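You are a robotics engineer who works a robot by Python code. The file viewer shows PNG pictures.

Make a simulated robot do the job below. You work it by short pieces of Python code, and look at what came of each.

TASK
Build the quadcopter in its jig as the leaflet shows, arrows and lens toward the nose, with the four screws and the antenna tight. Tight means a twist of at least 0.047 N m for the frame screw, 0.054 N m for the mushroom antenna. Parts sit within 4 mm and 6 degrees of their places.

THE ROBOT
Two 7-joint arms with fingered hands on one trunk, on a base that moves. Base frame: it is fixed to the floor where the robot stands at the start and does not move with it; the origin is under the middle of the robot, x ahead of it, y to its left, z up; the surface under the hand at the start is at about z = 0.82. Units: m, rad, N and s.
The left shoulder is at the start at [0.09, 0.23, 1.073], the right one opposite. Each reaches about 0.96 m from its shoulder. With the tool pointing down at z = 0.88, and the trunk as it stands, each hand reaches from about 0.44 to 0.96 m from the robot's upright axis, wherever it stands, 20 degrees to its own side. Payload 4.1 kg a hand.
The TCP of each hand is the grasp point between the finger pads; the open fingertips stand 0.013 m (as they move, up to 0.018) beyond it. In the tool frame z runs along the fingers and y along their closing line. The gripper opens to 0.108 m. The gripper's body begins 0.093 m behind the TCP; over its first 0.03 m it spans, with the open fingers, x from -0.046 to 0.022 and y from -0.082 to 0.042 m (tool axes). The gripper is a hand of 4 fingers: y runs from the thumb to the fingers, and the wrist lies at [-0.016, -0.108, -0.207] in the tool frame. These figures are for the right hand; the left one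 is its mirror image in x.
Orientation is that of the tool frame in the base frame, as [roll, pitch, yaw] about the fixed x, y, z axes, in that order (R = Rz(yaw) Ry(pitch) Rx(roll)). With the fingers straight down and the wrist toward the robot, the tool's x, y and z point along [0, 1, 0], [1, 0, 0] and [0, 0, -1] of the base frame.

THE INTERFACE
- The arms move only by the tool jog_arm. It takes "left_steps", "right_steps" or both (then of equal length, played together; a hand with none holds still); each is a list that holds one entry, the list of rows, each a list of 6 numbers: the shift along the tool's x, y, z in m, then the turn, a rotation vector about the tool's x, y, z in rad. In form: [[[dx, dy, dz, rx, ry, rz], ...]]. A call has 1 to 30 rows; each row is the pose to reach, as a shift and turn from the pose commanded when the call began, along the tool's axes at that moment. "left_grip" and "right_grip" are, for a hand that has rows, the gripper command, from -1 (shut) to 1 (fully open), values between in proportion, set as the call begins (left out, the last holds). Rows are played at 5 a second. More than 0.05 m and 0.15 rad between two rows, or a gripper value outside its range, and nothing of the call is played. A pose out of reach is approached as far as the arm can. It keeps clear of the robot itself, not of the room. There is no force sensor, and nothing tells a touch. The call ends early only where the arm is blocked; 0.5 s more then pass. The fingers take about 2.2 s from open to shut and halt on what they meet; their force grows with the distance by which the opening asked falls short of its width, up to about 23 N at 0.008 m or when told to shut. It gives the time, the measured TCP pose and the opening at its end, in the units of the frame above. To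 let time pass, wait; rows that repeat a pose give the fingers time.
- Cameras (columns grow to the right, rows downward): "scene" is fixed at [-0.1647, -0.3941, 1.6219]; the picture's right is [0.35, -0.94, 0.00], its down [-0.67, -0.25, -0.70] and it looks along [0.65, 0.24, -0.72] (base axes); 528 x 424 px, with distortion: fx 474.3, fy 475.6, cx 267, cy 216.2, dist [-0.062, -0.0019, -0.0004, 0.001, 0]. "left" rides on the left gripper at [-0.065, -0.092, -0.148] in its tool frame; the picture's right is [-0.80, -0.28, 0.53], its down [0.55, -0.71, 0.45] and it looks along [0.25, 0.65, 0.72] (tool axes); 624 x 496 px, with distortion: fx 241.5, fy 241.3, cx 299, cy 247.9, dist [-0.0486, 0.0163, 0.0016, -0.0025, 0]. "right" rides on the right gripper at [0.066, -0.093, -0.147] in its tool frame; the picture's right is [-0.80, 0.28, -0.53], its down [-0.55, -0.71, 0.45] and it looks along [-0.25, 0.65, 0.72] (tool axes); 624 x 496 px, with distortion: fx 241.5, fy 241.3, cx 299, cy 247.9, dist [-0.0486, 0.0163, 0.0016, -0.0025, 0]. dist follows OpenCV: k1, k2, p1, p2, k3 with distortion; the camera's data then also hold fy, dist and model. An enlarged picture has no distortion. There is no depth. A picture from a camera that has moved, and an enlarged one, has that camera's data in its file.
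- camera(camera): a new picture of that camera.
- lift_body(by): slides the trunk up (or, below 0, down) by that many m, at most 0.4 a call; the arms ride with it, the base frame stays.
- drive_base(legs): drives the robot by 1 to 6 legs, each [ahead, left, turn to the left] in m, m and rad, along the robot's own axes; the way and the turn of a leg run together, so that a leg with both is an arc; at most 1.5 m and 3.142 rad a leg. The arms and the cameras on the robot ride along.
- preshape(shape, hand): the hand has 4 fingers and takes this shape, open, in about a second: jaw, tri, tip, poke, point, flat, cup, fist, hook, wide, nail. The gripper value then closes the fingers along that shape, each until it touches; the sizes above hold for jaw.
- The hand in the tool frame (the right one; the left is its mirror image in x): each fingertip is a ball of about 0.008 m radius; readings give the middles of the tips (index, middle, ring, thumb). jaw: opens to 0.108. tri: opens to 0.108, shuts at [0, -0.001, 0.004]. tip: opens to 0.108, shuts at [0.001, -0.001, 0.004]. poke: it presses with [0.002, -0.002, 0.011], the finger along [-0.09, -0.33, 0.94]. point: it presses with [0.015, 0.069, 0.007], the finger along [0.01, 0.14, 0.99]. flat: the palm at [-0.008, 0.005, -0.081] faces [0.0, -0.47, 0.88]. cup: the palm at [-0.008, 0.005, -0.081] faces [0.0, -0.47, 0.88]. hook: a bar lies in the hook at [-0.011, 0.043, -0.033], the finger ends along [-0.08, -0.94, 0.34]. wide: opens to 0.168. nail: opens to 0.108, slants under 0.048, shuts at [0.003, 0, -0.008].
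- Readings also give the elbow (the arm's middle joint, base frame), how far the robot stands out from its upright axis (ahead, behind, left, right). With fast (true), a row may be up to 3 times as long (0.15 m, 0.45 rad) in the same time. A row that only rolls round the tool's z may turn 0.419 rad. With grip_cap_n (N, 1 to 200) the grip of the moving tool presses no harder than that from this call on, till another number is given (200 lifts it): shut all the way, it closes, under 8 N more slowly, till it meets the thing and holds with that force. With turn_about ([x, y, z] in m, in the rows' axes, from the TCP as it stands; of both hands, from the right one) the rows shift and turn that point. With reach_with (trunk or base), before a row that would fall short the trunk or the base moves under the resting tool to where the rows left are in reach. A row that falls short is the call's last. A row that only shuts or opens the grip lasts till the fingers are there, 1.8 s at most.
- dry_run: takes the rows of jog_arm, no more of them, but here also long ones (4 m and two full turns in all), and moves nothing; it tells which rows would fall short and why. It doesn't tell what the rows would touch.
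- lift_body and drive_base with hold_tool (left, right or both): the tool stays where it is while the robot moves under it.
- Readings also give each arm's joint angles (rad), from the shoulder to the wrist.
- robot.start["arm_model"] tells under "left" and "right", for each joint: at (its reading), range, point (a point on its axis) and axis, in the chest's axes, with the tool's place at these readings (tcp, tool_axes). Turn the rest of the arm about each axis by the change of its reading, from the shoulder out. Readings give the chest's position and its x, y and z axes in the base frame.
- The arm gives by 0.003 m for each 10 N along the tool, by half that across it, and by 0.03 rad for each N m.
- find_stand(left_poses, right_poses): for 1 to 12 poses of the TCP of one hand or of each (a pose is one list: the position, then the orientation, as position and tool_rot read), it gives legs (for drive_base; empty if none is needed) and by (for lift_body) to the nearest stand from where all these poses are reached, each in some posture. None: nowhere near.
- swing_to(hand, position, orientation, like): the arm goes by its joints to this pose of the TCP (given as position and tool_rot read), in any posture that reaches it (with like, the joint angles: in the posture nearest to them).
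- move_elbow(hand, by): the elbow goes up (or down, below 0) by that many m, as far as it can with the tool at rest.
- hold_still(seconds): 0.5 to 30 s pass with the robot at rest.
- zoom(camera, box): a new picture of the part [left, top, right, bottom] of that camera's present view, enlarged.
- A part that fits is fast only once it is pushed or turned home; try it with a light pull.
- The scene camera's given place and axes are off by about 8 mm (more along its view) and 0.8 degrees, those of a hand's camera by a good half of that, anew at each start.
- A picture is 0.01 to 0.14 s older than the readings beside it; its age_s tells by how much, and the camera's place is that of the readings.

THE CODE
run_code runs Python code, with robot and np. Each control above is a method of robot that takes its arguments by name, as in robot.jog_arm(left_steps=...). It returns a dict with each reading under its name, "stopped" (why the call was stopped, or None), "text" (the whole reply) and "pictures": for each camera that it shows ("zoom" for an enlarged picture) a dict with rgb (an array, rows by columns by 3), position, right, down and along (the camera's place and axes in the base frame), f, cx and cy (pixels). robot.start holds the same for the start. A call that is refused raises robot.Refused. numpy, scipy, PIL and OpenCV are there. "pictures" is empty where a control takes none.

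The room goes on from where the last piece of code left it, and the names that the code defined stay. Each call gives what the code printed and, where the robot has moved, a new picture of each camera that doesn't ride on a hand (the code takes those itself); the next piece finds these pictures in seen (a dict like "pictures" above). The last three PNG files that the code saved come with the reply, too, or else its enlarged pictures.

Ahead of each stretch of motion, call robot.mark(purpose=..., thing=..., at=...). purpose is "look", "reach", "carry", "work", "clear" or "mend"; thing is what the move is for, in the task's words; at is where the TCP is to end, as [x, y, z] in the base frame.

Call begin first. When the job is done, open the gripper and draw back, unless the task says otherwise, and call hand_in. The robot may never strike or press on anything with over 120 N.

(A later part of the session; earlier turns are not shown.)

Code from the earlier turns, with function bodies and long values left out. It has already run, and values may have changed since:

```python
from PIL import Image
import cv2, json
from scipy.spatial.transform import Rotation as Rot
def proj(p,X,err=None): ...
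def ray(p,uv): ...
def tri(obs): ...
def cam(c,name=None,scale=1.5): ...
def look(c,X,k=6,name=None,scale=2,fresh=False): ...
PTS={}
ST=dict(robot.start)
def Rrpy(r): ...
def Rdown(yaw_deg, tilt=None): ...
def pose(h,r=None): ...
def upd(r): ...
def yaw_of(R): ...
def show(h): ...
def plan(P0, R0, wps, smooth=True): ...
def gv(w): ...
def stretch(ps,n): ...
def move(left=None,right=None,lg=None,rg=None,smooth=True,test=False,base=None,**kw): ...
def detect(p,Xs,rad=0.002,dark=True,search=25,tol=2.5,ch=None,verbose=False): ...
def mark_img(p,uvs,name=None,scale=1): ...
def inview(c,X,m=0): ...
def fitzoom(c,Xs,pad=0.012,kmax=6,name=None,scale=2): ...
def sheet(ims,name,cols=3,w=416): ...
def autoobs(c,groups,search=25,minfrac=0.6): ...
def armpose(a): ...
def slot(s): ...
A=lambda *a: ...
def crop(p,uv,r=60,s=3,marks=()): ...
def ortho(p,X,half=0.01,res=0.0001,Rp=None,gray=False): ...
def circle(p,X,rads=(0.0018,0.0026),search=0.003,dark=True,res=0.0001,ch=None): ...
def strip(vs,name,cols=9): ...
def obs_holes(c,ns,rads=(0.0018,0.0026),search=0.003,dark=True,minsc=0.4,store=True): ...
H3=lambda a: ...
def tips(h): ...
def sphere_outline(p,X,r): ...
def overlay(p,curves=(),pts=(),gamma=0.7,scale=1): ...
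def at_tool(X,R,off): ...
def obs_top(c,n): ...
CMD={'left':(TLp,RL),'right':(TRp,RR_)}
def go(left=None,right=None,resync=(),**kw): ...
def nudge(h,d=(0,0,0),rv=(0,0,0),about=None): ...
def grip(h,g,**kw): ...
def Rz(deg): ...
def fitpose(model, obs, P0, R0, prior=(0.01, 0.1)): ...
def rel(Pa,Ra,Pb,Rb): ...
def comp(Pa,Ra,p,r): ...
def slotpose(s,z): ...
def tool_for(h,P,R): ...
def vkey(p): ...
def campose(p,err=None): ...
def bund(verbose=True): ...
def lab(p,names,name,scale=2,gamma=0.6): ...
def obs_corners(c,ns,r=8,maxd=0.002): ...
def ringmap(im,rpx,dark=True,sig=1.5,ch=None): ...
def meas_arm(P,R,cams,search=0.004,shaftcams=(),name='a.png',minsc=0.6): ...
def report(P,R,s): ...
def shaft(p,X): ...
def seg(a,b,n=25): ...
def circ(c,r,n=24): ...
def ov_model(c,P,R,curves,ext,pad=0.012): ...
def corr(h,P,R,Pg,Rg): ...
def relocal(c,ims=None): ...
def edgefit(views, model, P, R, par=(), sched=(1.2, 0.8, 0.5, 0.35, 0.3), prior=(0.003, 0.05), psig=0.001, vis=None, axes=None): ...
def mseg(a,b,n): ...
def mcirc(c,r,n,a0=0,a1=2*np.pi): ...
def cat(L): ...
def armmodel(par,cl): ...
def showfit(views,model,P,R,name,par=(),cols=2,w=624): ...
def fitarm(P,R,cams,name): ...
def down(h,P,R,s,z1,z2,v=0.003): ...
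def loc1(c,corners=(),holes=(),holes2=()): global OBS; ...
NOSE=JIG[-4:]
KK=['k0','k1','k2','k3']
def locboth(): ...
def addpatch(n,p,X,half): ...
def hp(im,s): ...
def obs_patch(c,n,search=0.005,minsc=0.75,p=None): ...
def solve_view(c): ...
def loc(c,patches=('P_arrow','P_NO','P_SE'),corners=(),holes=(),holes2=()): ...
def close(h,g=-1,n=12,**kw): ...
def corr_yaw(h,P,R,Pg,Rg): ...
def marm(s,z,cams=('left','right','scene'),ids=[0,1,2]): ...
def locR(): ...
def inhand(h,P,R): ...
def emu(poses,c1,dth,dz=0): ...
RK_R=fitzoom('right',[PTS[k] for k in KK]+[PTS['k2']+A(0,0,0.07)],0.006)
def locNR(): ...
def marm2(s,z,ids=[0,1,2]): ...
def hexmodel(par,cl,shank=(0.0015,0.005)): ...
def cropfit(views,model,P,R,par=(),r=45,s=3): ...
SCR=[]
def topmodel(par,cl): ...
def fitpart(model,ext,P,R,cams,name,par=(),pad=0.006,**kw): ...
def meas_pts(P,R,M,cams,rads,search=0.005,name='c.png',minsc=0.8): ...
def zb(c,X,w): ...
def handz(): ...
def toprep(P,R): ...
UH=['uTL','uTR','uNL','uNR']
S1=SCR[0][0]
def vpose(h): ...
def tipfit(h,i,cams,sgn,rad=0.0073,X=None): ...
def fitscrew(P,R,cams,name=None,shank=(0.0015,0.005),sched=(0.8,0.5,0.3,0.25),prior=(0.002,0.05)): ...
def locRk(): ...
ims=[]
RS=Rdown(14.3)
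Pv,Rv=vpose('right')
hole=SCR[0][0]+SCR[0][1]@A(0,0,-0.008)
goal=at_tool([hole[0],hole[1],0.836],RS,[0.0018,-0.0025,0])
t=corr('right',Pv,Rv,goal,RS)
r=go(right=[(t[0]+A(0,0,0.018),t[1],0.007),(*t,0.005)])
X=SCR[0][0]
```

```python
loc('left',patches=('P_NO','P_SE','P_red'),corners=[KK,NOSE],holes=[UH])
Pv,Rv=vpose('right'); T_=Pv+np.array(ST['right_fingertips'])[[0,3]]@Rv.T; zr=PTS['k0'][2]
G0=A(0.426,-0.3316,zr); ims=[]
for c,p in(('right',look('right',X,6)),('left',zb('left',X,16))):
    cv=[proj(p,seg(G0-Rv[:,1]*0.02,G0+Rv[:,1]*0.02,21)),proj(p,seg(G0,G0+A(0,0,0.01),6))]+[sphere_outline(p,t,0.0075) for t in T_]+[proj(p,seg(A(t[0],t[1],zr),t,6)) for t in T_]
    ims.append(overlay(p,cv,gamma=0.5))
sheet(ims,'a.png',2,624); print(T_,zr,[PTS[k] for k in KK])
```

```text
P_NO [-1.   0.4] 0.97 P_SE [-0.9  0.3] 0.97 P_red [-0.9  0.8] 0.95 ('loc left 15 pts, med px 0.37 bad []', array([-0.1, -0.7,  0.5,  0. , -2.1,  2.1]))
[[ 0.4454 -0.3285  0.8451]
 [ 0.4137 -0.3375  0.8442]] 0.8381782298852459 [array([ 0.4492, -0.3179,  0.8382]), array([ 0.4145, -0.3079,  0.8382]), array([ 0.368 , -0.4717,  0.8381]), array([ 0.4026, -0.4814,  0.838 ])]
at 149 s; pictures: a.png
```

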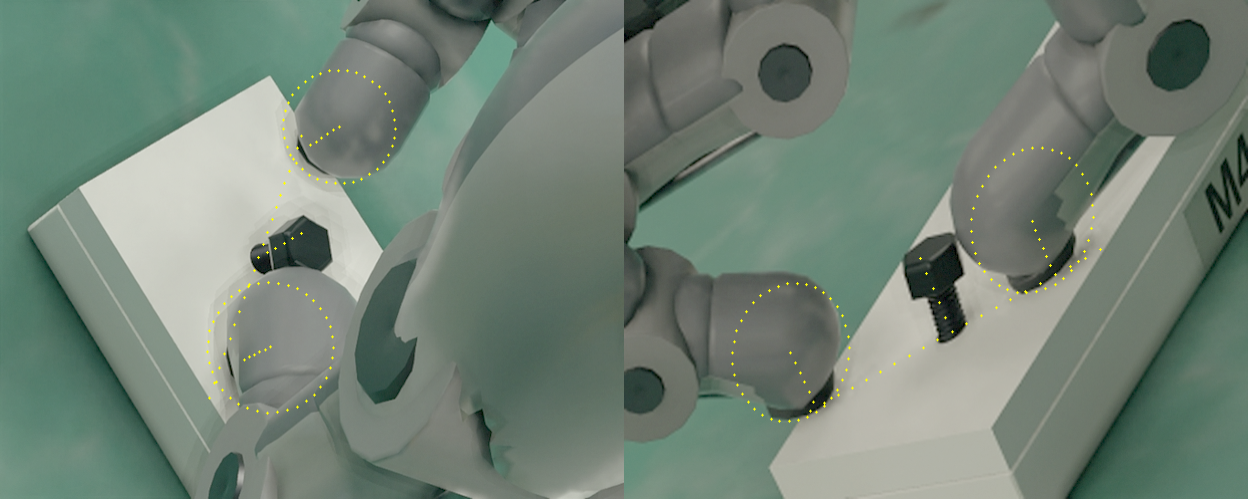

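```python
t=nudge('right',CMD['right'][1]@A(0,-0.0025,0)); r=go(right=[t]*6,rg=-1,grip_cap_n=5); print(ST['right_fingertips'])
def views2(name,X=None,extra=()):
    cam('left'); cam('right'); X=pose('right')[0]+A(0,0,0.003) if X is None else X
    return [overlay(look('right',X,6),gamma=0.5),overlay(zb('left',X,14),gamma=0.5)]
v=views2('a.png')
robot.mark(purpose='carry',thing='first frame screw',at=(t[0]+A(0,0,0.005)).tolist())
r=go(right=[(*nudge('right',(0,0,0.005)),0.004)]); print(ST['right_fingertips'])
sheet(v+views2('a.png'),'a.png',2,624)
```

```text
err mm [ 0.0524 -2.089   0.7535] mrad [ 1.7 -7.8 -1.1] | right t 150.6 [ 0.4279 -0.3361  0.8361] yaw 14.28 z [ 0.0018 -0.0047 -1.    ] w 0.003 q [ 1.08  0.83 -1.28  1.68  0.92 -0.82  0.64] el [0.0172, -0.5229, 1.0947]
[[0.003, 0.01, -0.0078], [-0.0094, -0.0038, -0.0601], [-0.0267, -0.0077, -0.0665], [0.0024, -0.0088, -0.0094]]
 err mm [ 0.5524 -1.189  -0.2465] mrad [ 1.2 -5.7 -1.2] | right t 151.8 [ 0.4284 -0.3352  0.8401] yaw 14.28 z [-0.0003 -0.0052 -1.    ] w 0.0017 q [ 1.08  0.84 -1.27  1.69  0.92 -0.83  0.64] el [0.0152, -0.5225, 1.0956]
[[0.003, 0.01, -0.0078], [-0.0097, -0.0033, -0.0573], [-0.0275, -0.0052, -0.0676], [0.0024, -0.0088, -0.0094]]
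at 152 s; pictures: scene, a.png
```

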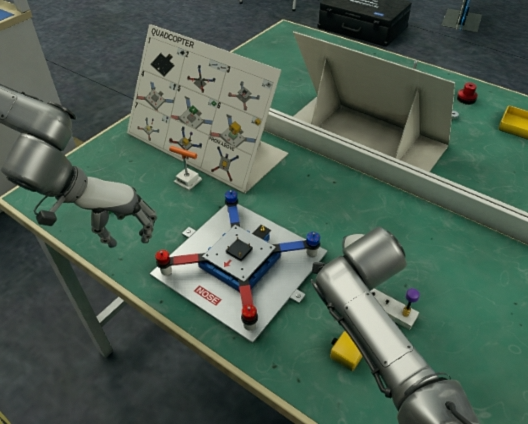

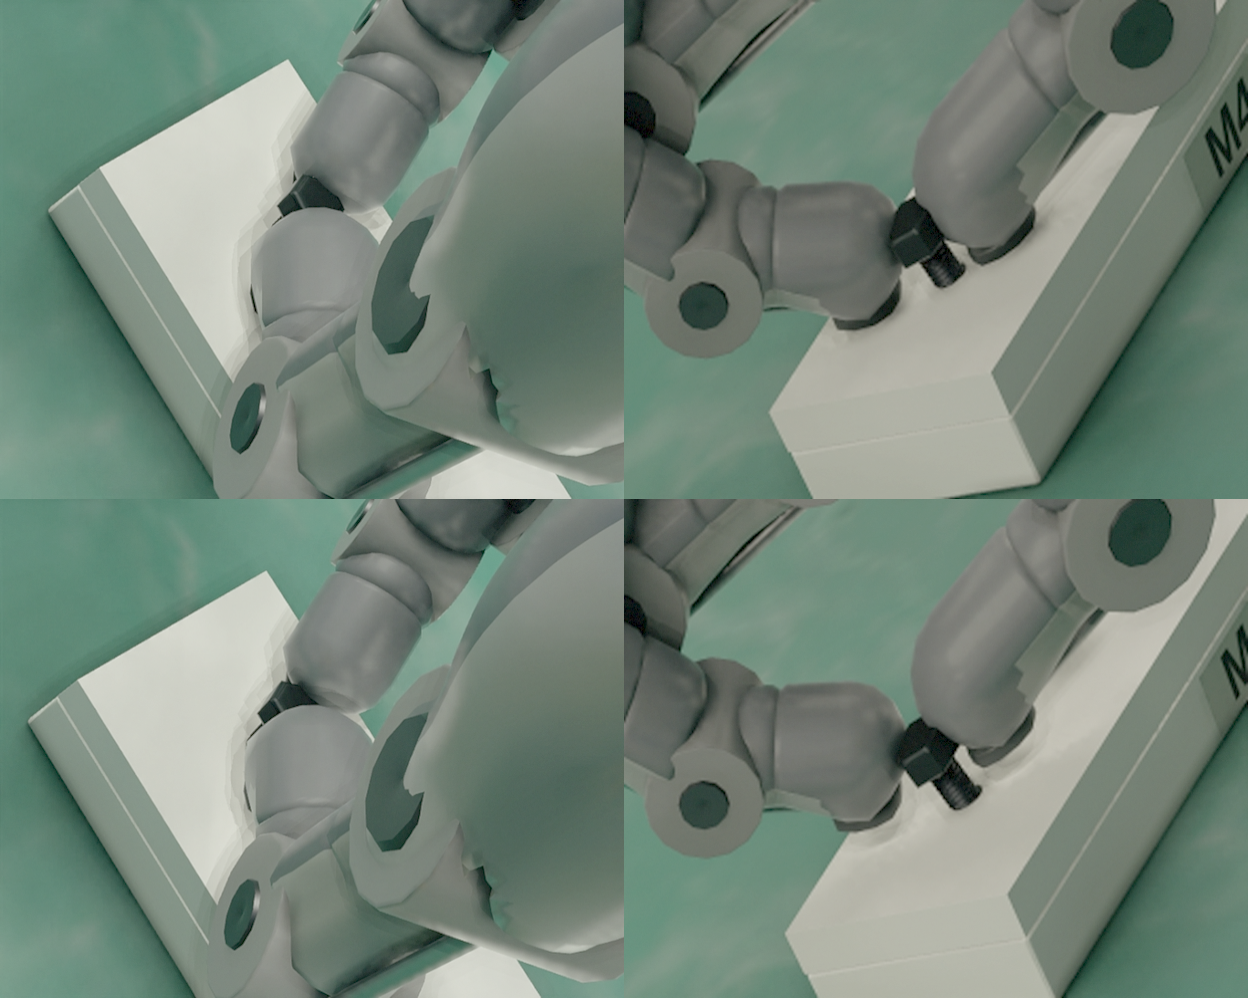

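```python
loc('left',patches=('P_NO','P_SE','P_red'),corners=[KK,NOSE],holes=[UH]); loc('right',patches=(),corners=[['k0','k1','k2','k3']])
Pv,Rv=vpose('right'); X=Pv+A(0,0,0.003)
pL=look('left',X,6); u=proj(pL,X); 
def big(p,u,r=60,s=8,g=0.5):
    u=np.round(u); im=cv2.getRectSubPix(p['rgb'],(2*r+1,2*r+1),(float(u[0]),float(u[1]))); im=cv2.resize(np.clip((im/255.)**g*255,0,255).astype(np.uint8),None,fx=s,fy=s,interpolation=cv2.INTER_CUBIC)
    return im,(lambda q:(np.array(q)+.5)/s-.5+u-r),(lambda q:(np.array(q)-u+r+.5)*s-.5)
im,toI,toB=big(pL,u,55,8)
for y in np.arange(-0.012,0.0121,0.002):
    for z in np.arange(-0.014,0.0101,0.002):
        q=toB(proj(pL,Pv+Rv@A(0.0027,y,z))); cv2.circle(im,(int(q[0]),int(q[1])),3 if abs(y)<1e-6 or abs(z)<1e-6 else 1,(255,255,0),-1)
Image.fromarray(im).save('a.png'); print(Pv, 'hole in tool',Rv.T@(A(0.426,-0.3318,0.8382)-Pv))
```

```text
P_NO [-0.9  0.5] 0.97 P_SE [-0.9  0.3] 0.97 P_red [-0.9  0.8] 0.95 ('loc left 15 pts, med px 0.36 bad []', array([-0.2, -0.7,  0.5,  0.1, -1.7,  1.9]))
('loc right 1 pts, med px 0.16 bad []', array([ 0.8,  0.2,  0.1, -0.3,  0.9, -0.2]))
[ 0.4287 -0.3361  0.8405] hole in tool [ 0.0049 -0.0016  0.0022]
at 152 s; pictures: a.png
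```

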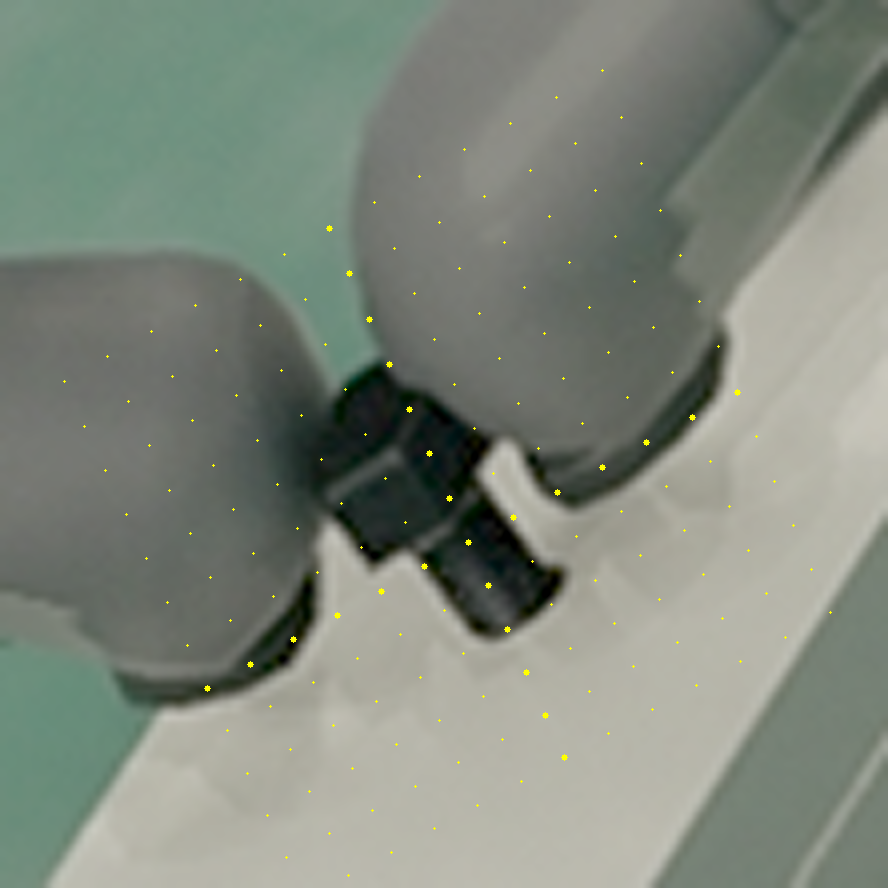

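```python
robot.mark(purpose='mend',thing='first frame screw, missed by the pads',at=[0.426,-0.334,0.844])
t=nudge('right',CMD['right'][1]@A(0.0015,-0.0026,0)+A(0,0,0.0033))
r=go(right=[CMD['right'],t,t],rg=gv(0.014)); print(ST['right_fingertips'])
cam('left'); loc('right',patches=(),corners=[['k0','k1']]); Pv,Rv=vpose('right'); print(Pv,'hole in tool',Rv.T@(A(0.426,-0.3318,0.8382)-Pv))
X=A(0.426,-0.3318,0.8465)
def pair(X,name='a.png',cams=('right','left'),mm=16):
    ims=[]
    for c in cams:
        p=look(c,X,6); sc=p['f']/((X-campose(p)[0])@campose(p)[1][:,2])/1000; rr=int(sc*mm); im=big(p,proj(p,X),rr,1)[0]; ims.append(cv2.resize(im,(520,520),interpolation=cv2.INTER_CUBIC))
    if name: Image.fromarray(np.hstack(ims)).save(name)
    return ims
_=pair(X)
```

```text
err mm [ 0.243  -1.5981  0.5415] mrad [ 1.2 -5.7 -1.2] | right t 153.8 [ 0.4252 -0.3348  0.8442] yaw 14.28 z [-0.0003 -0.0052 -1.    ] w 0.0156 q [ 1.08  0.85 -1.27  1.71  0.92 -0.84  0.65] el [0.0144, -0.523, 1.1002]
[[0.0015, 0.0154, -0.0074], [-0.0089, -0.0028, -0.0503], [-0.027, -0.0088, -0.0599], [0.001, -0.0166, -0.0095]]
('loc right 2 pts, med px 0.36 bad []', array([-0.2, -0.1,  0.2, -0.4, -0.1,  0.7]))
[ 0.4253 -0.3346  0.844 ] hole in tool [0.0026 0.0014 0.0058]
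at 154 s; pictures: scene, a.png
```

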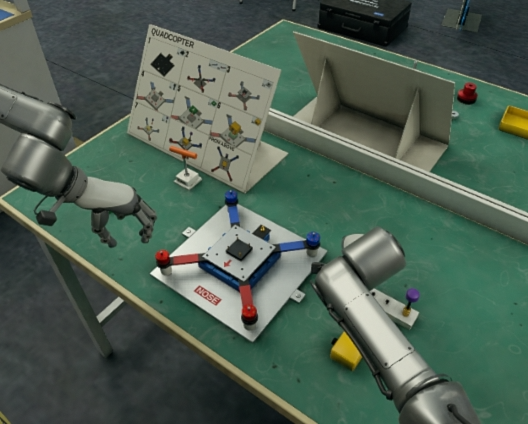

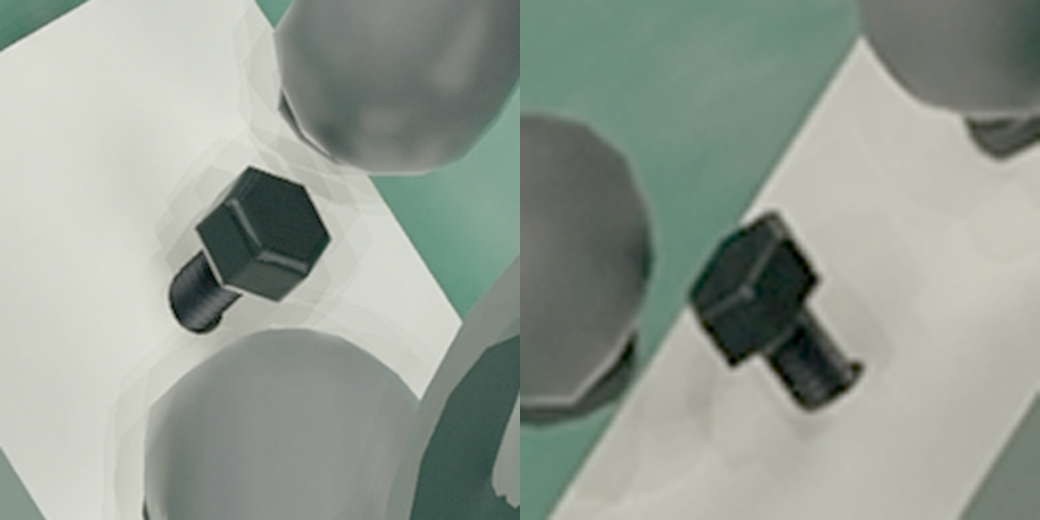

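```python
R0_=Rot.from_rotvec(np.radians(20)*np.cross([0,0,1],Rv[:,1])).as_matrix()@Rz(14); P0_=A(0.426,-0.3318,0.8382)+R0_@A(0,0,0.0098)
Ps,Rs_=fitscrew(P0_,R0_,['right','left'],'b.png',prior=(0.003,0.2),sched=(1.5,1,0.6,0.4,0.3)); print('head top in tool',Rv.T@(Ps-Pv),'axis',Rv.T@Rs_[:,2])
r=close('right',n=5,grip_cap_n=7)
cam('left'); cam('right'); _=pair(X)
```

```text
fit: [('right', 56, 0.07), ('left', 56, 0.05)] P [ 0.4284 -0.3311  0.8477] ypr [27.87 10.46 -0.14] 
head top in tool [ 0.0026  0.0039 -0.0037] axis [ 0.0407  0.1741 -0.9839]
right t 155.7 [ 0.4254 -0.3348  0.8442] yaw 14.28 z [-0.0003 -0.0052 -1.    ] w 0.0006 q [ 1.08  0.85 -1.27  1.71  0.92 -0.84  0.65] el [0.0133, -0.5241, 1.0975]
[[0.0028, 0.0065, -0.0089], [-0.0089, -0.0028, -0.0588], [-0.027, -0.0069, -0.0675], [0.0018, -0.009, -0.0093]]
at 156 s; pictures: scene, b.png, a.png
```

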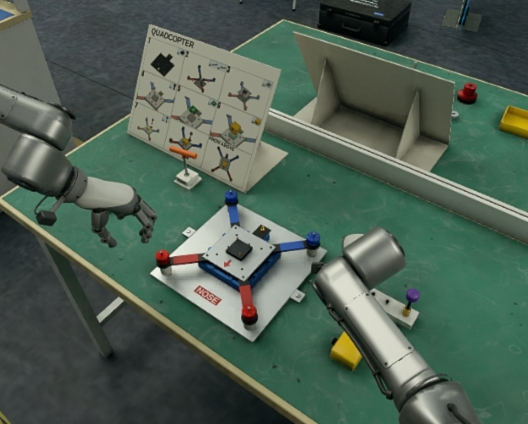

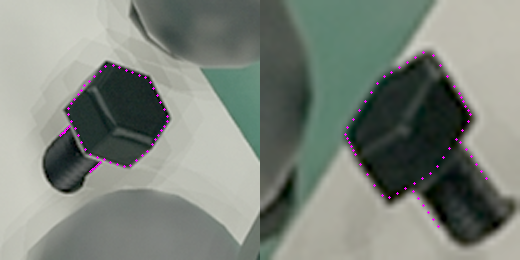

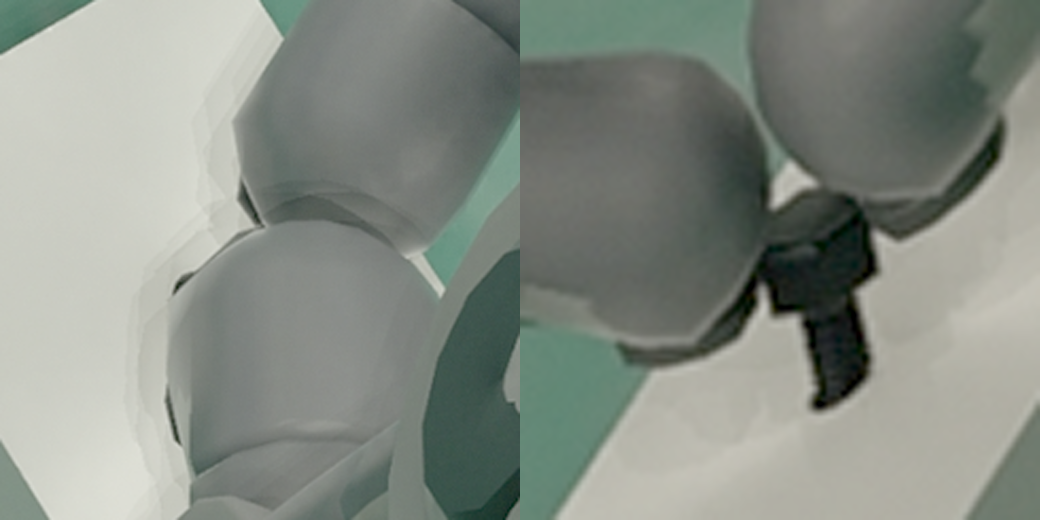

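```python
robot.mark(purpose='carry',thing='first frame screw',at=[0.427,-0.334,0.85])
t=nudge('right',CMD['right'][1]@A(0,0.0015,0)); r=go(right=[t,t,(t[0]+A(0,0,0.003),t[1],0.002)]); print(ST['right_fingertips'])
cam('left'); cam('right'); _=pair(X)
```

```text
err mm [ 0.5898 -1.0697  0.9525] mrad [ 1.2 -5.7 -1.2] | right t 157.4 [ 0.427  -0.3339  0.8476] yaw 14.28 z [-0.0003 -0.0052 -1.    ] w 0.0002 q [ 1.09  0.85 -1.27  1.71  0.92 -0.84  0.65] el [0.0175, -0.5237, 1.1036]
[[0.0039, 0.006, -0.0082], [-0.0091, -0.0034, -0.0608], [-0.0262, -0.0057, -0.069], [0.003, -0.006, -0.009]]
at 157 s; pictures: scene, a.png
```

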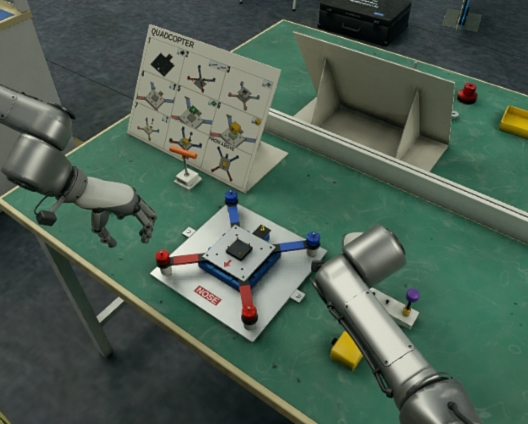

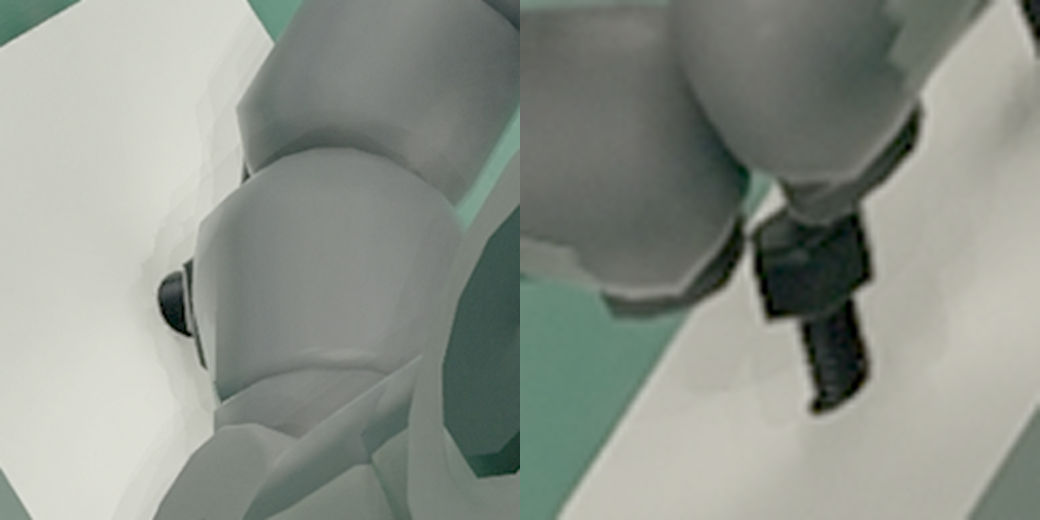

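```python
robot.mark(purpose='mend',thing='first frame screw, slipped from the nails',at=[0.427,-0.334,0.843])
t=nudge('right',CMD['right'][1]@A(-0.0004,-0.0003,0)+A(0,0,-0.0042))
r=go(right=[CMD['right'],CMD['right'],t],rg=gv(0.008)); print(ST['right_fingertips'])
cam('left'); cam('right'); i1=pair(X,None)
r=close('right',n=5,grip_cap_n=4)
cam('left'); cam('right'); i2=pair(X,None); Image.fromarray(np.vstack([np.hstack(i1),np.hstack(i2)])).save('a.png')
```

```text
err mm [ 0.9813 -1.2079  0.3484] mrad [ 1.2 -5.7 -1.2] | right t 159.1 [ 0.4272 -0.3345  0.8428] yaw 14.28 z [-0.0003 -0.0052 -1.    ] w 0.0068 q [ 1.08  0.84 -1.27  1.7   0.92 -0.84  0.65] el [0.0181, -0.5236, 1.0973]
[[0.002, 0.0127, -0.0072], [-0.0091, -0.0042, -0.0507], [-0.0276, -0.0087, -0.0603], [0.0024, -0.0118, -0.009]]
right t 160.5 [ 0.4264 -0.3358  0.8444] yaw 14.28 z [ 0.0018 -0.0047 -1.    ] w 0.0002 q [ 1.08  0.84 -1.27  1.7   0.92 -0.84  0.65] el [0.0181, -0.5236, 1.0973]
[[0.0043, 0.007, -0.0065], [-0.0093, -0.0036, -0.0575], [-0.0271, -0.0074, -0.0653], [0.0029, -0.0081, -0.0084]]
at 161 s; pictures: scene, a.png
```

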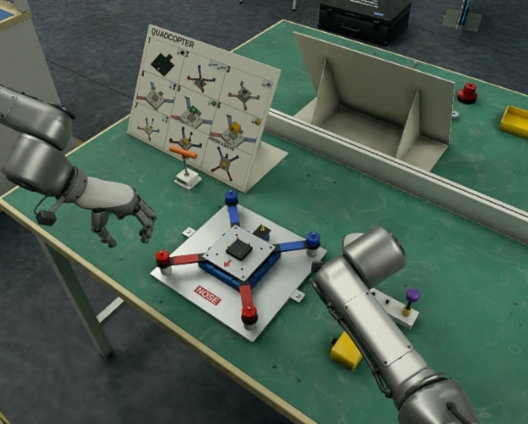

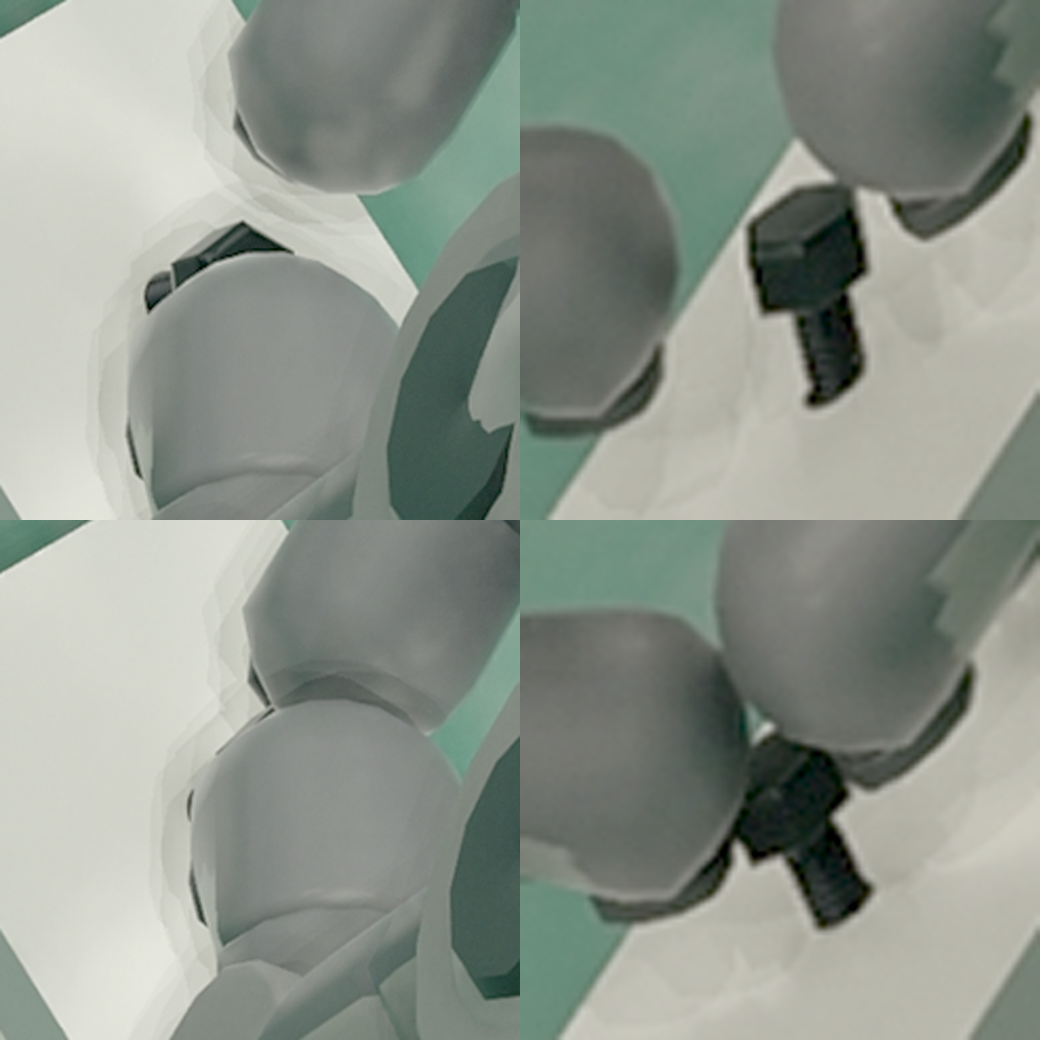

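```python
robot.mark(purpose='carry',thing='first frame screw',at=[0.427,-0.334,0.85])
t=nudge('right',CMD['right'][1]@A(0,-0.0006,0)+A(0,0,0.003)); r=go(right=[(*t,0.0015)]); print(ST['right_fingertips'])
cam('left'); cam('right'); _=pair(X)
```

```text
err mm [-0.4374 -1.8592 -0.556 ] mrad [ 1.2 -5.7 -1.2] | right t 161.6 [ 0.4252 -0.3353  0.8449] yaw 14.28 z [-0.0003 -0.0052 -1.    ] w 0.0002 q [ 1.08  0.84 -1.27  1.7   0.92 -0.84  0.65] el [0.0156, -0.5253, 1.0993]
[[0.0048, 0.0084, -0.0059], [-0.0087, -0.0032, -0.0593], [-0.0274, -0.0076, -0.0664], [0.0029, -0.0081, -0.0084]]
at 162 s; pictures: scene, a.png
```

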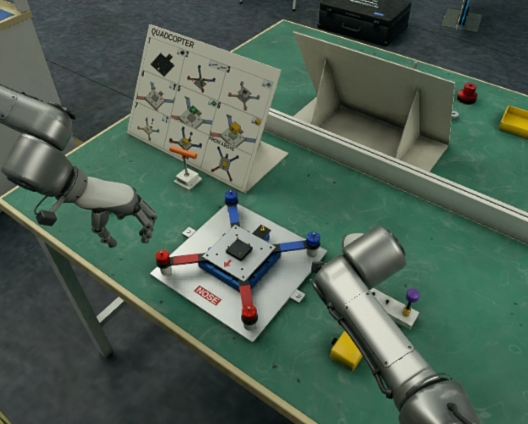

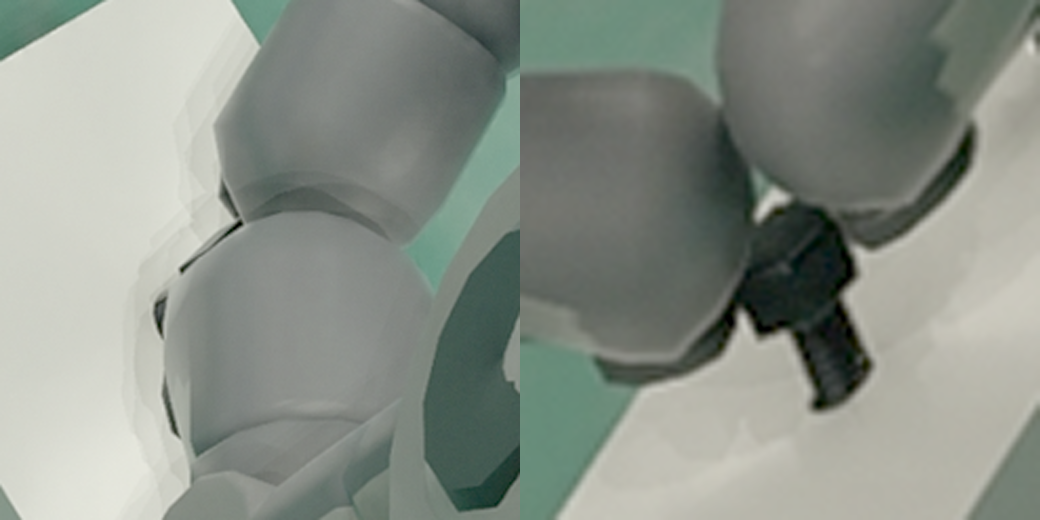

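```python
t=nudge('right',A(0,0,0.0035)); r=go(right=[(*t,0.002)]); print(ST['right_fingertips'])
cam('left'); cam('right'); _=pair(X)
```

```text
err mm [ 1.5626 -0.8592  0.544 ] mrad [ 1.2 -5.7 -1.2] | right t 162.6 [ 0.4272 -0.3343  0.8495] yaw 14.28 z [-0.0003 -0.0052 -1.    ] w 0.0002 q [ 1.09  0.85 -1.26  1.71  0.92 -0.84  0.65] el [0.0166, -0.5251, 1.1025]
[[0.0048, 0.0084, -0.0059], [-0.0087, -0.0032, -0.0593], [-0.0274, -0.0076, -0.0664], [0.0029, -0.0081, -0.0084]]
at 163 s; pictures: scene, a.png
```

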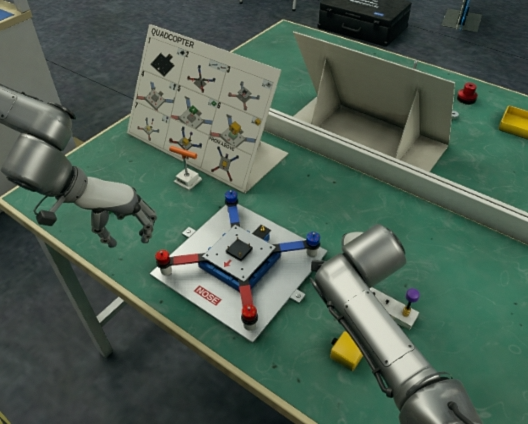

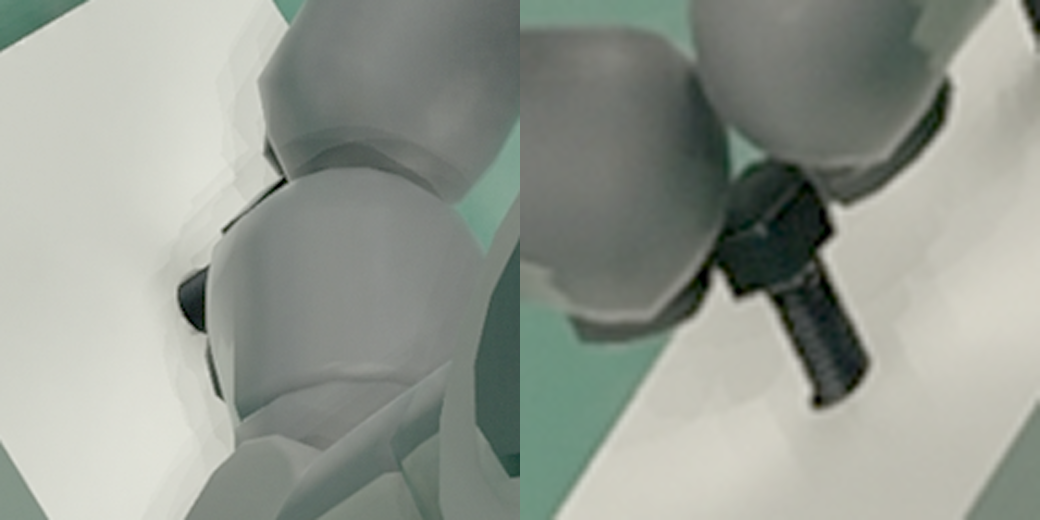

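```python
U=PTS['uTR']; RP=Rdown(70); Tg=at_tool([U[0],U[1],0.882],RP,[0.0035,0.001,0])
robot.mark(purpose='carry',thing='first frame screw to the tail right hole',at=Tg.tolist())
w=[(*nudge('right',(0,0,0.012)),0.006),(A(0.424,-0.30,0.888),Rdown(25),0.025,0.12),(Tg+A(0,-0.01,0.012),RP,0.025,0.12),(Tg,RP,0.008)]
r=go(right=w); print(ST['right_fingertips'])
def locL(): loc('left',patches=('P_NO','P_SE','P_red'),corners=[NOSE],holes=[UH])
def locRj(): loc('right',patches=('P_NO','P_SE','P_red'),holes=[UH])
cam('scene'); locL(); locRj()
_=pair(A(U[0],U[1],0.875),cams=('scene','left'))
```

```text
err mm [ 0.6107 -0.3981  0.1   ] mrad [ 4.1  0.6 -0.5] | right t 165.9 [ 0.4323 -0.1511  0.8821] yaw 69.97 z [-0.0006  0.0041 -1.    ] w 0.0002 q [ 1.3   0.56 -1.24  1.49  1.7  -0.93 -0.51] el [0.1117, -0.4349, 1.1272]
[[0.0048, 0.0084, -0.0059], [-0.0087, -0.0032, -0.0593], [-0.0274, -0.0076, -0.0664], [0.0029, -0.0081, -0.0084]]
P_NO [-1.   0.5] 0.97 P_SE [-0.9  0.3] 0.97 P_red [-1.2  0.9] 0.88 ('loc left 11 pts, med px 0.44 bad []', array([-0.6, -0.5,  0.3,  0.4, -0.8,  1.9]))
P_NO [ 0.4 -0.7] 0.96 P_SE [ 0.4 -0.8] 0.97 P_red [ 0.2 -0.4] 0.96 ('loc right 7 pts, med px 0.56 bad []', array([ 0. ,  0. , -0. ,  1.3, -1. ,  2.8]))
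at 166 s; pictures: scene, a.png
```

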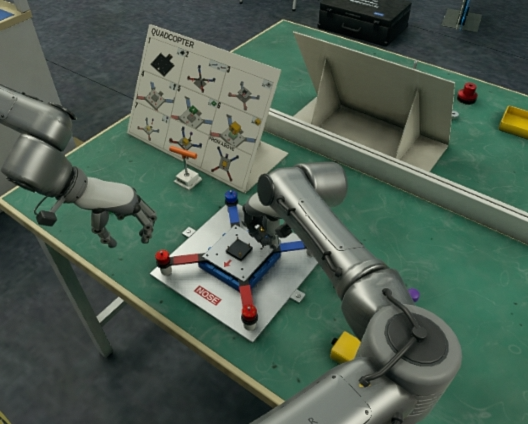

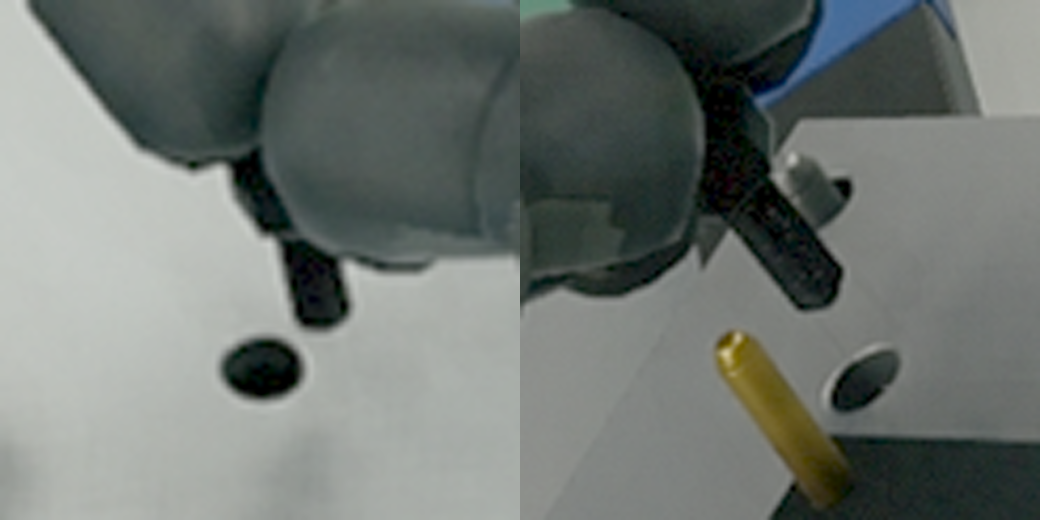

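```python
PAIR=[]
def pair(X,name='a.png',cams=('right','left'),mm=16,marks=None,size=520):
    ims=[]; PAIR.clear()
    for c in cams:
        p=look(c,X,6); sc=p['f']/((X-campose(p)[0])@campose(p)[1][:,2])/1000; rr=int(sc*mm); u=np.round(proj(p,X)); s=size/(2*rr+1)
        im=cv2.resize(big(p,u,rr,1)[0],(size,size),interpolation=cv2.INTER_CUBIC); PAIR.append((p,u,rr,s,size))
        if marks is not None:
            for q in proj(p,marks(p)): cv2.circle(im,tuple(int(round(v)) for v in (q-u+rr+.5)*s-.5),1,(255,0,255),-1)
        ims.append(im)
    if name: Image.fromarray(np.hstack(ims)).save(name)
    return ims
def pp(x,y):
    size=PAIR[0][4]; i=int(x//size); p,u,rr,s,_=PAIR[i]; return p,(A(x-i*size,y)+.5)/s-.5+u-rr
def axisR(a):
    a=a/np.linalg.norm(a); v=np.cross([0,0,1.],a); s=np.linalg.norm(v); return np.eye(3) if s<1e-9 else Rot.from_rotvec(v/s*np.arctan2(s,a[2])).as_matrix()
def shankmodel(par,cl,L=None):
    d=cl[:2]/np.linalg.norm(cl[:2]); n=A(-d[1],d[0],0)*0.00188; a0=np.arctan2(d[1],d[0]); el=cl[2]/np.linalg.norm(cl); top=0.004 if el>0.65 else 0.009
    return cat([mseg(n+[0,0,0.0008],n+[0,0,top],10),mseg(-n+[0,0,0.0008],-n+[0,0,top],10),mcirc([0,0,0.0001],0.0016,10,a0-1.1,a0+1.1)])
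def fitshank(P,R,cams=('scene','left'),name='a.png',hole=None,sched=(0.9,0.6,0.4,0.3)):
    vs=[look(c,P,6) for c in cams]; P,R,_=edgefit(vs,shankmodel,P,R,sched=sched,prior=(0.002,0.1)); R=axisR(R[:,2])
    pair(P+A(0,0,0.003),name,cams,12,lambda p:P+shankmodel((),R.T@(campose(p)[0]-P))[0]@R.T,420)
    print('tip',P,'lean deg (x,y)',np.round(np.degrees(R[:2,2]),1),'' if hole is None else 'tip-hole mm %s'%np.round((P-hole)*1000,2)); return P,R
_=pair(A(U[0],U[1],0.875),None,cams=('scene','left'))
Xa,e1=tri([pp(322,312),pp(820,287)]); print(Xa,e1)
n1=np.cross(ray(*pp(322,312))[1],ray(*pp(309,245))[1]); n2=np.cross(ray(*pp(820,287))[1],ray(*pp(752,205))[1]); ax=np.cross(n1,n2); ax*=np.sign(ax[2])
Ps,Rs_=fitshank(Xa,axisR(ax),hole=U)
```

```text
[ 0.4303 -0.1519  0.8698] [1.5278633514003092e-05, 1.527863351397401e-05]
 fit: [('scene', 30, 0.08), ('left', 30, 0.07)] P [ 0.4304 -0.1519  0.8696] ypr [-1.21 -2.59 -7.09] 
tip [ 0.4304 -0.1519  0.8696] lean deg (x,y) [-2.4  7.1] tip-hole mm [ 1.61 -3.32  4.87]
at 166 s; pictures: a.png
```

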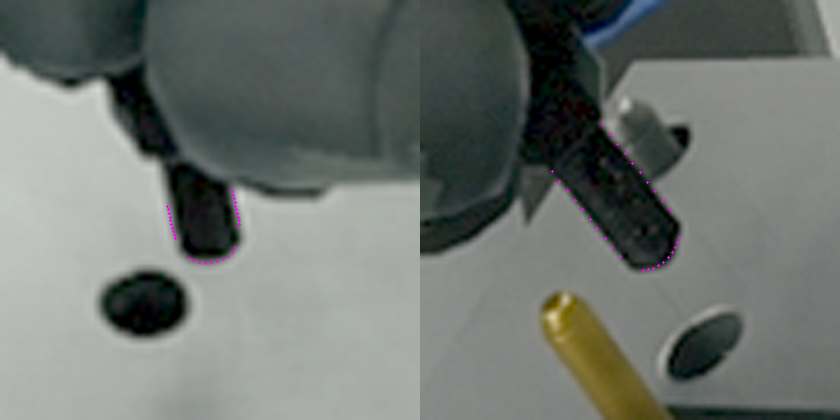

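```python
def aim_screw(P,R,goal,h='right',rot=True):
    Q=R.T if rot else np.eye(3); Pc,Rc=CMD[h]; return np.array(goal)+Q@(Pc-P),Q@Rc
def hgoal(s,dz): 
    g=PTS['u'+s]*0.6+PTS['h'+s]*0.4; g[2]=PTS['u'+s][2]+dz; return g
r=go(right=[(*aim_screw(Ps,Rs_,hgoal('TR',0.002)),0.004,0.05)]); print(ST['right_fingertips'])
cam('scene'); locL()
Ps,Rs_=fitshank(hgoal('TR',0.002),np.eye(3),hole=U,sched=(1.5,1,0.6,0.4,0.3))
```

```text
err mm [ 0.7219 -0.5491 -0.3097] mrad [3.9 0.3 0.9] | right t 167.2 [ 0.4315 -0.1494  0.8788] yaw 69.80 z [-0.0427  0.1283 -0.9908] w 0.0002 q [ 1.25  0.55 -1.16  1.42  1.83 -0.96 -0.62] el [0.1057, -0.4347, 1.1077]
[[0.0048, 0.0084, -0.0059], [-0.0087, -0.0032, -0.0593], [-0.0274, -0.0076, -0.0664], [0.0029, -0.0081, -0.0084]]
P_NO [-1.   0.4] 0.97 P_SE [-0.9  0.2] 0.97 x P_red 0.44 ('loc left 9 pts, med px 0.42 bad []', array([-0.4, -0.3,  0.6,  1. , -1.2,  1.7]))
 fit: [('scene', 29, 0.1), ('left', 30, 0.05)] P [ 0.4286 -0.1484  0.8663] ypr [-13.22   0.93   0.55] 
tip [ 0.4286 -0.1484  0.8663] lean deg (x,y) [ 0.8 -0.7] tip-hole mm [-0.18  0.12  1.52]
at 167 s; pictures: scene, a.png
```

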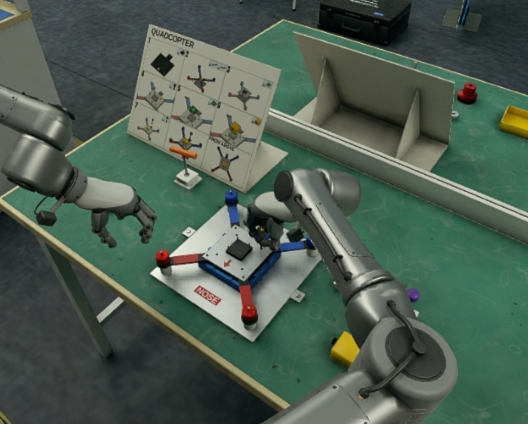

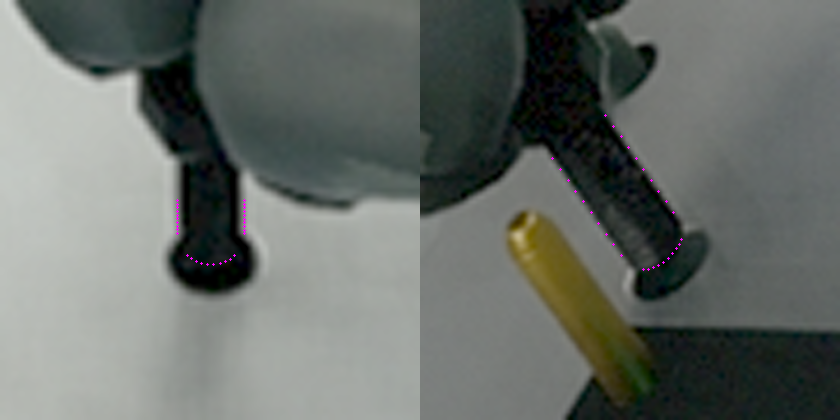

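```python
r=go(right=[(*nudge('right',(0.0002,0,-0.0085)),0.003)]); print(ST['right_fingertips']); cam('left'); i1=pair(U+A(0,0,0.005),None,('scene','left'),12,size=420)
Image.fromarray(np.hstack(i1)).save('a.png')
```

```text
err mm [ 0.2219 -0.2491  0.9903] mrad [ 1.7  0.  -1.9] | right t 168.4 [ 0.4312 -0.1491  0.8716] yaw 69.64 z [-0.0421  0.1262 -0.9911] w 0.0002 q [ 1.24  0.54 -1.16  1.41  1.82 -0.96 -0.63] el [0.1089, -0.4315, 1.1076]
[[0.0048, 0.0084, -0.0059], [-0.0087, -0.0032, -0.0593], [-0.0274, -0.0076, -0.0664], [0.0029, -0.0081, -0.0084]]
at 168 s; pictures: scene, a.png
```

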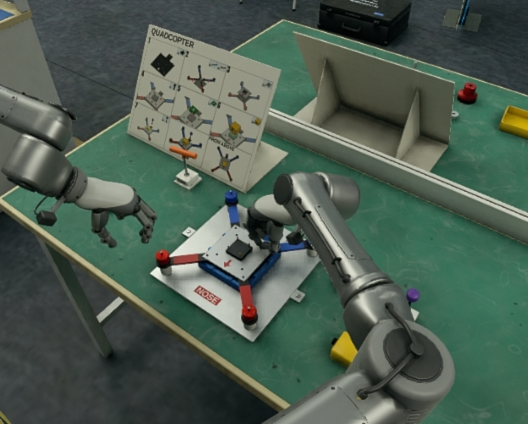

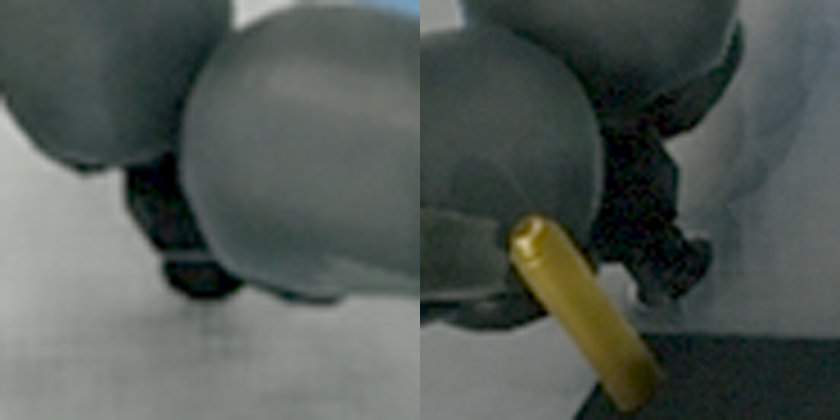

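```python
def release_screw(s):
    robot.mark(purpose='clear',thing='frame screw',at=(CMD['right'][0]+A(0,0,0.03)).tolist())
    r=grip('right',gv(0.009))
def screw_goal(i,yaw,z=0.8432,roll=0):
    R=Rdown(yaw)@Rot.from_euler('y',roll,degrees=True).as_matrix(); X=SCR[i][0]
    return at_tool([X[0],X[1]-0.0002,z+0.002],R,[0.003,0.0004,-0.002]),R
release_screw('TR')
G=screw_goal(1,31); robot.mark(purpose='reach',thing='second frame screw',at=G[0].tolist())
r=go(right=[(*nudge('right',(0,0,0.028)),0.012),(A(0.42,-0.32,0.895),Rdown(40)),(G[0]+A(0,0,0.018),G[1],0.02)]); print(ST['right_fingertips'])
cam('scene'); locL(); loc('right',patches=(),corners=[KK]); Pv,Rv=vpose('right'); print('vpose',Pv,'goal',G[0])
i1=pair(U+A(0,0,0.004),None,('scene','left'),12,size=420)
i2=pair(SCR[1][0],None,('right','left'),22,size=420); Image.fromarray(np.vstack([np.hstack(i1),np.hstack(i2)])).save('a.png')
Image.fromarray(overlay(RK_R,gamma=0.7)).save('b.png')
```

```text
right t 169.6 [ 0.4317 -0.149   0.8716] yaw 69.64 z [-0.0421  0.1262 -0.9911] w 0.0097 q [ 1.24  0.54 -1.16  1.41  1.82 -0.96 -0.63] el [0.1072, -0.4345, 1.1062]
[[0.0033, 0.0126, -0.0062], [-0.0094, -0.0043, -0.0519], [-0.027, -0.0081, -0.0609], [0.0003, -0.0123, -0.0085]]
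 err mm [-0.3577 -1.9988  1.    ] mrad [ 1.5 -4.5 -7.8] | right t 172.6 [ 0.4185 -0.3655  0.8622] yaw 30.55 z [ 0.0045  0.0015 -1.    ] w 0.0096 q [ 1.18  0.93 -1.32  1.64  1.36 -0.71  0.11] el [0.0076, -0.5372, 1.1374]
[[0.0033, 0.0126, -0.0062], [-0.0099, -0.0036, -0.0511], [-0.0268, -0.0071, -0.0609], [0.0003, -0.0123, -0.0085]]
P_NO [-0.2  0.2] 0.97 P_SE [-0.1 -0. ] 0.97 P_red [-0.3  0.9] 0.94 ('loc left 10 pts, med px 0.53 bad []', array([-0. ,  0. , -0.2,  1.9, -1.2,  3.1]))
('loc right 4 pts, med px 0.28 bad []', array([ 0. , -0.5,  0.3,  1. ,  0.1,  1.2]))
vpose [ 0.419  -0.3649  0.8623] goal [ 0.4189 -0.3635  0.8432]
at 173 s; pictures: scene, a.png, b.png
```

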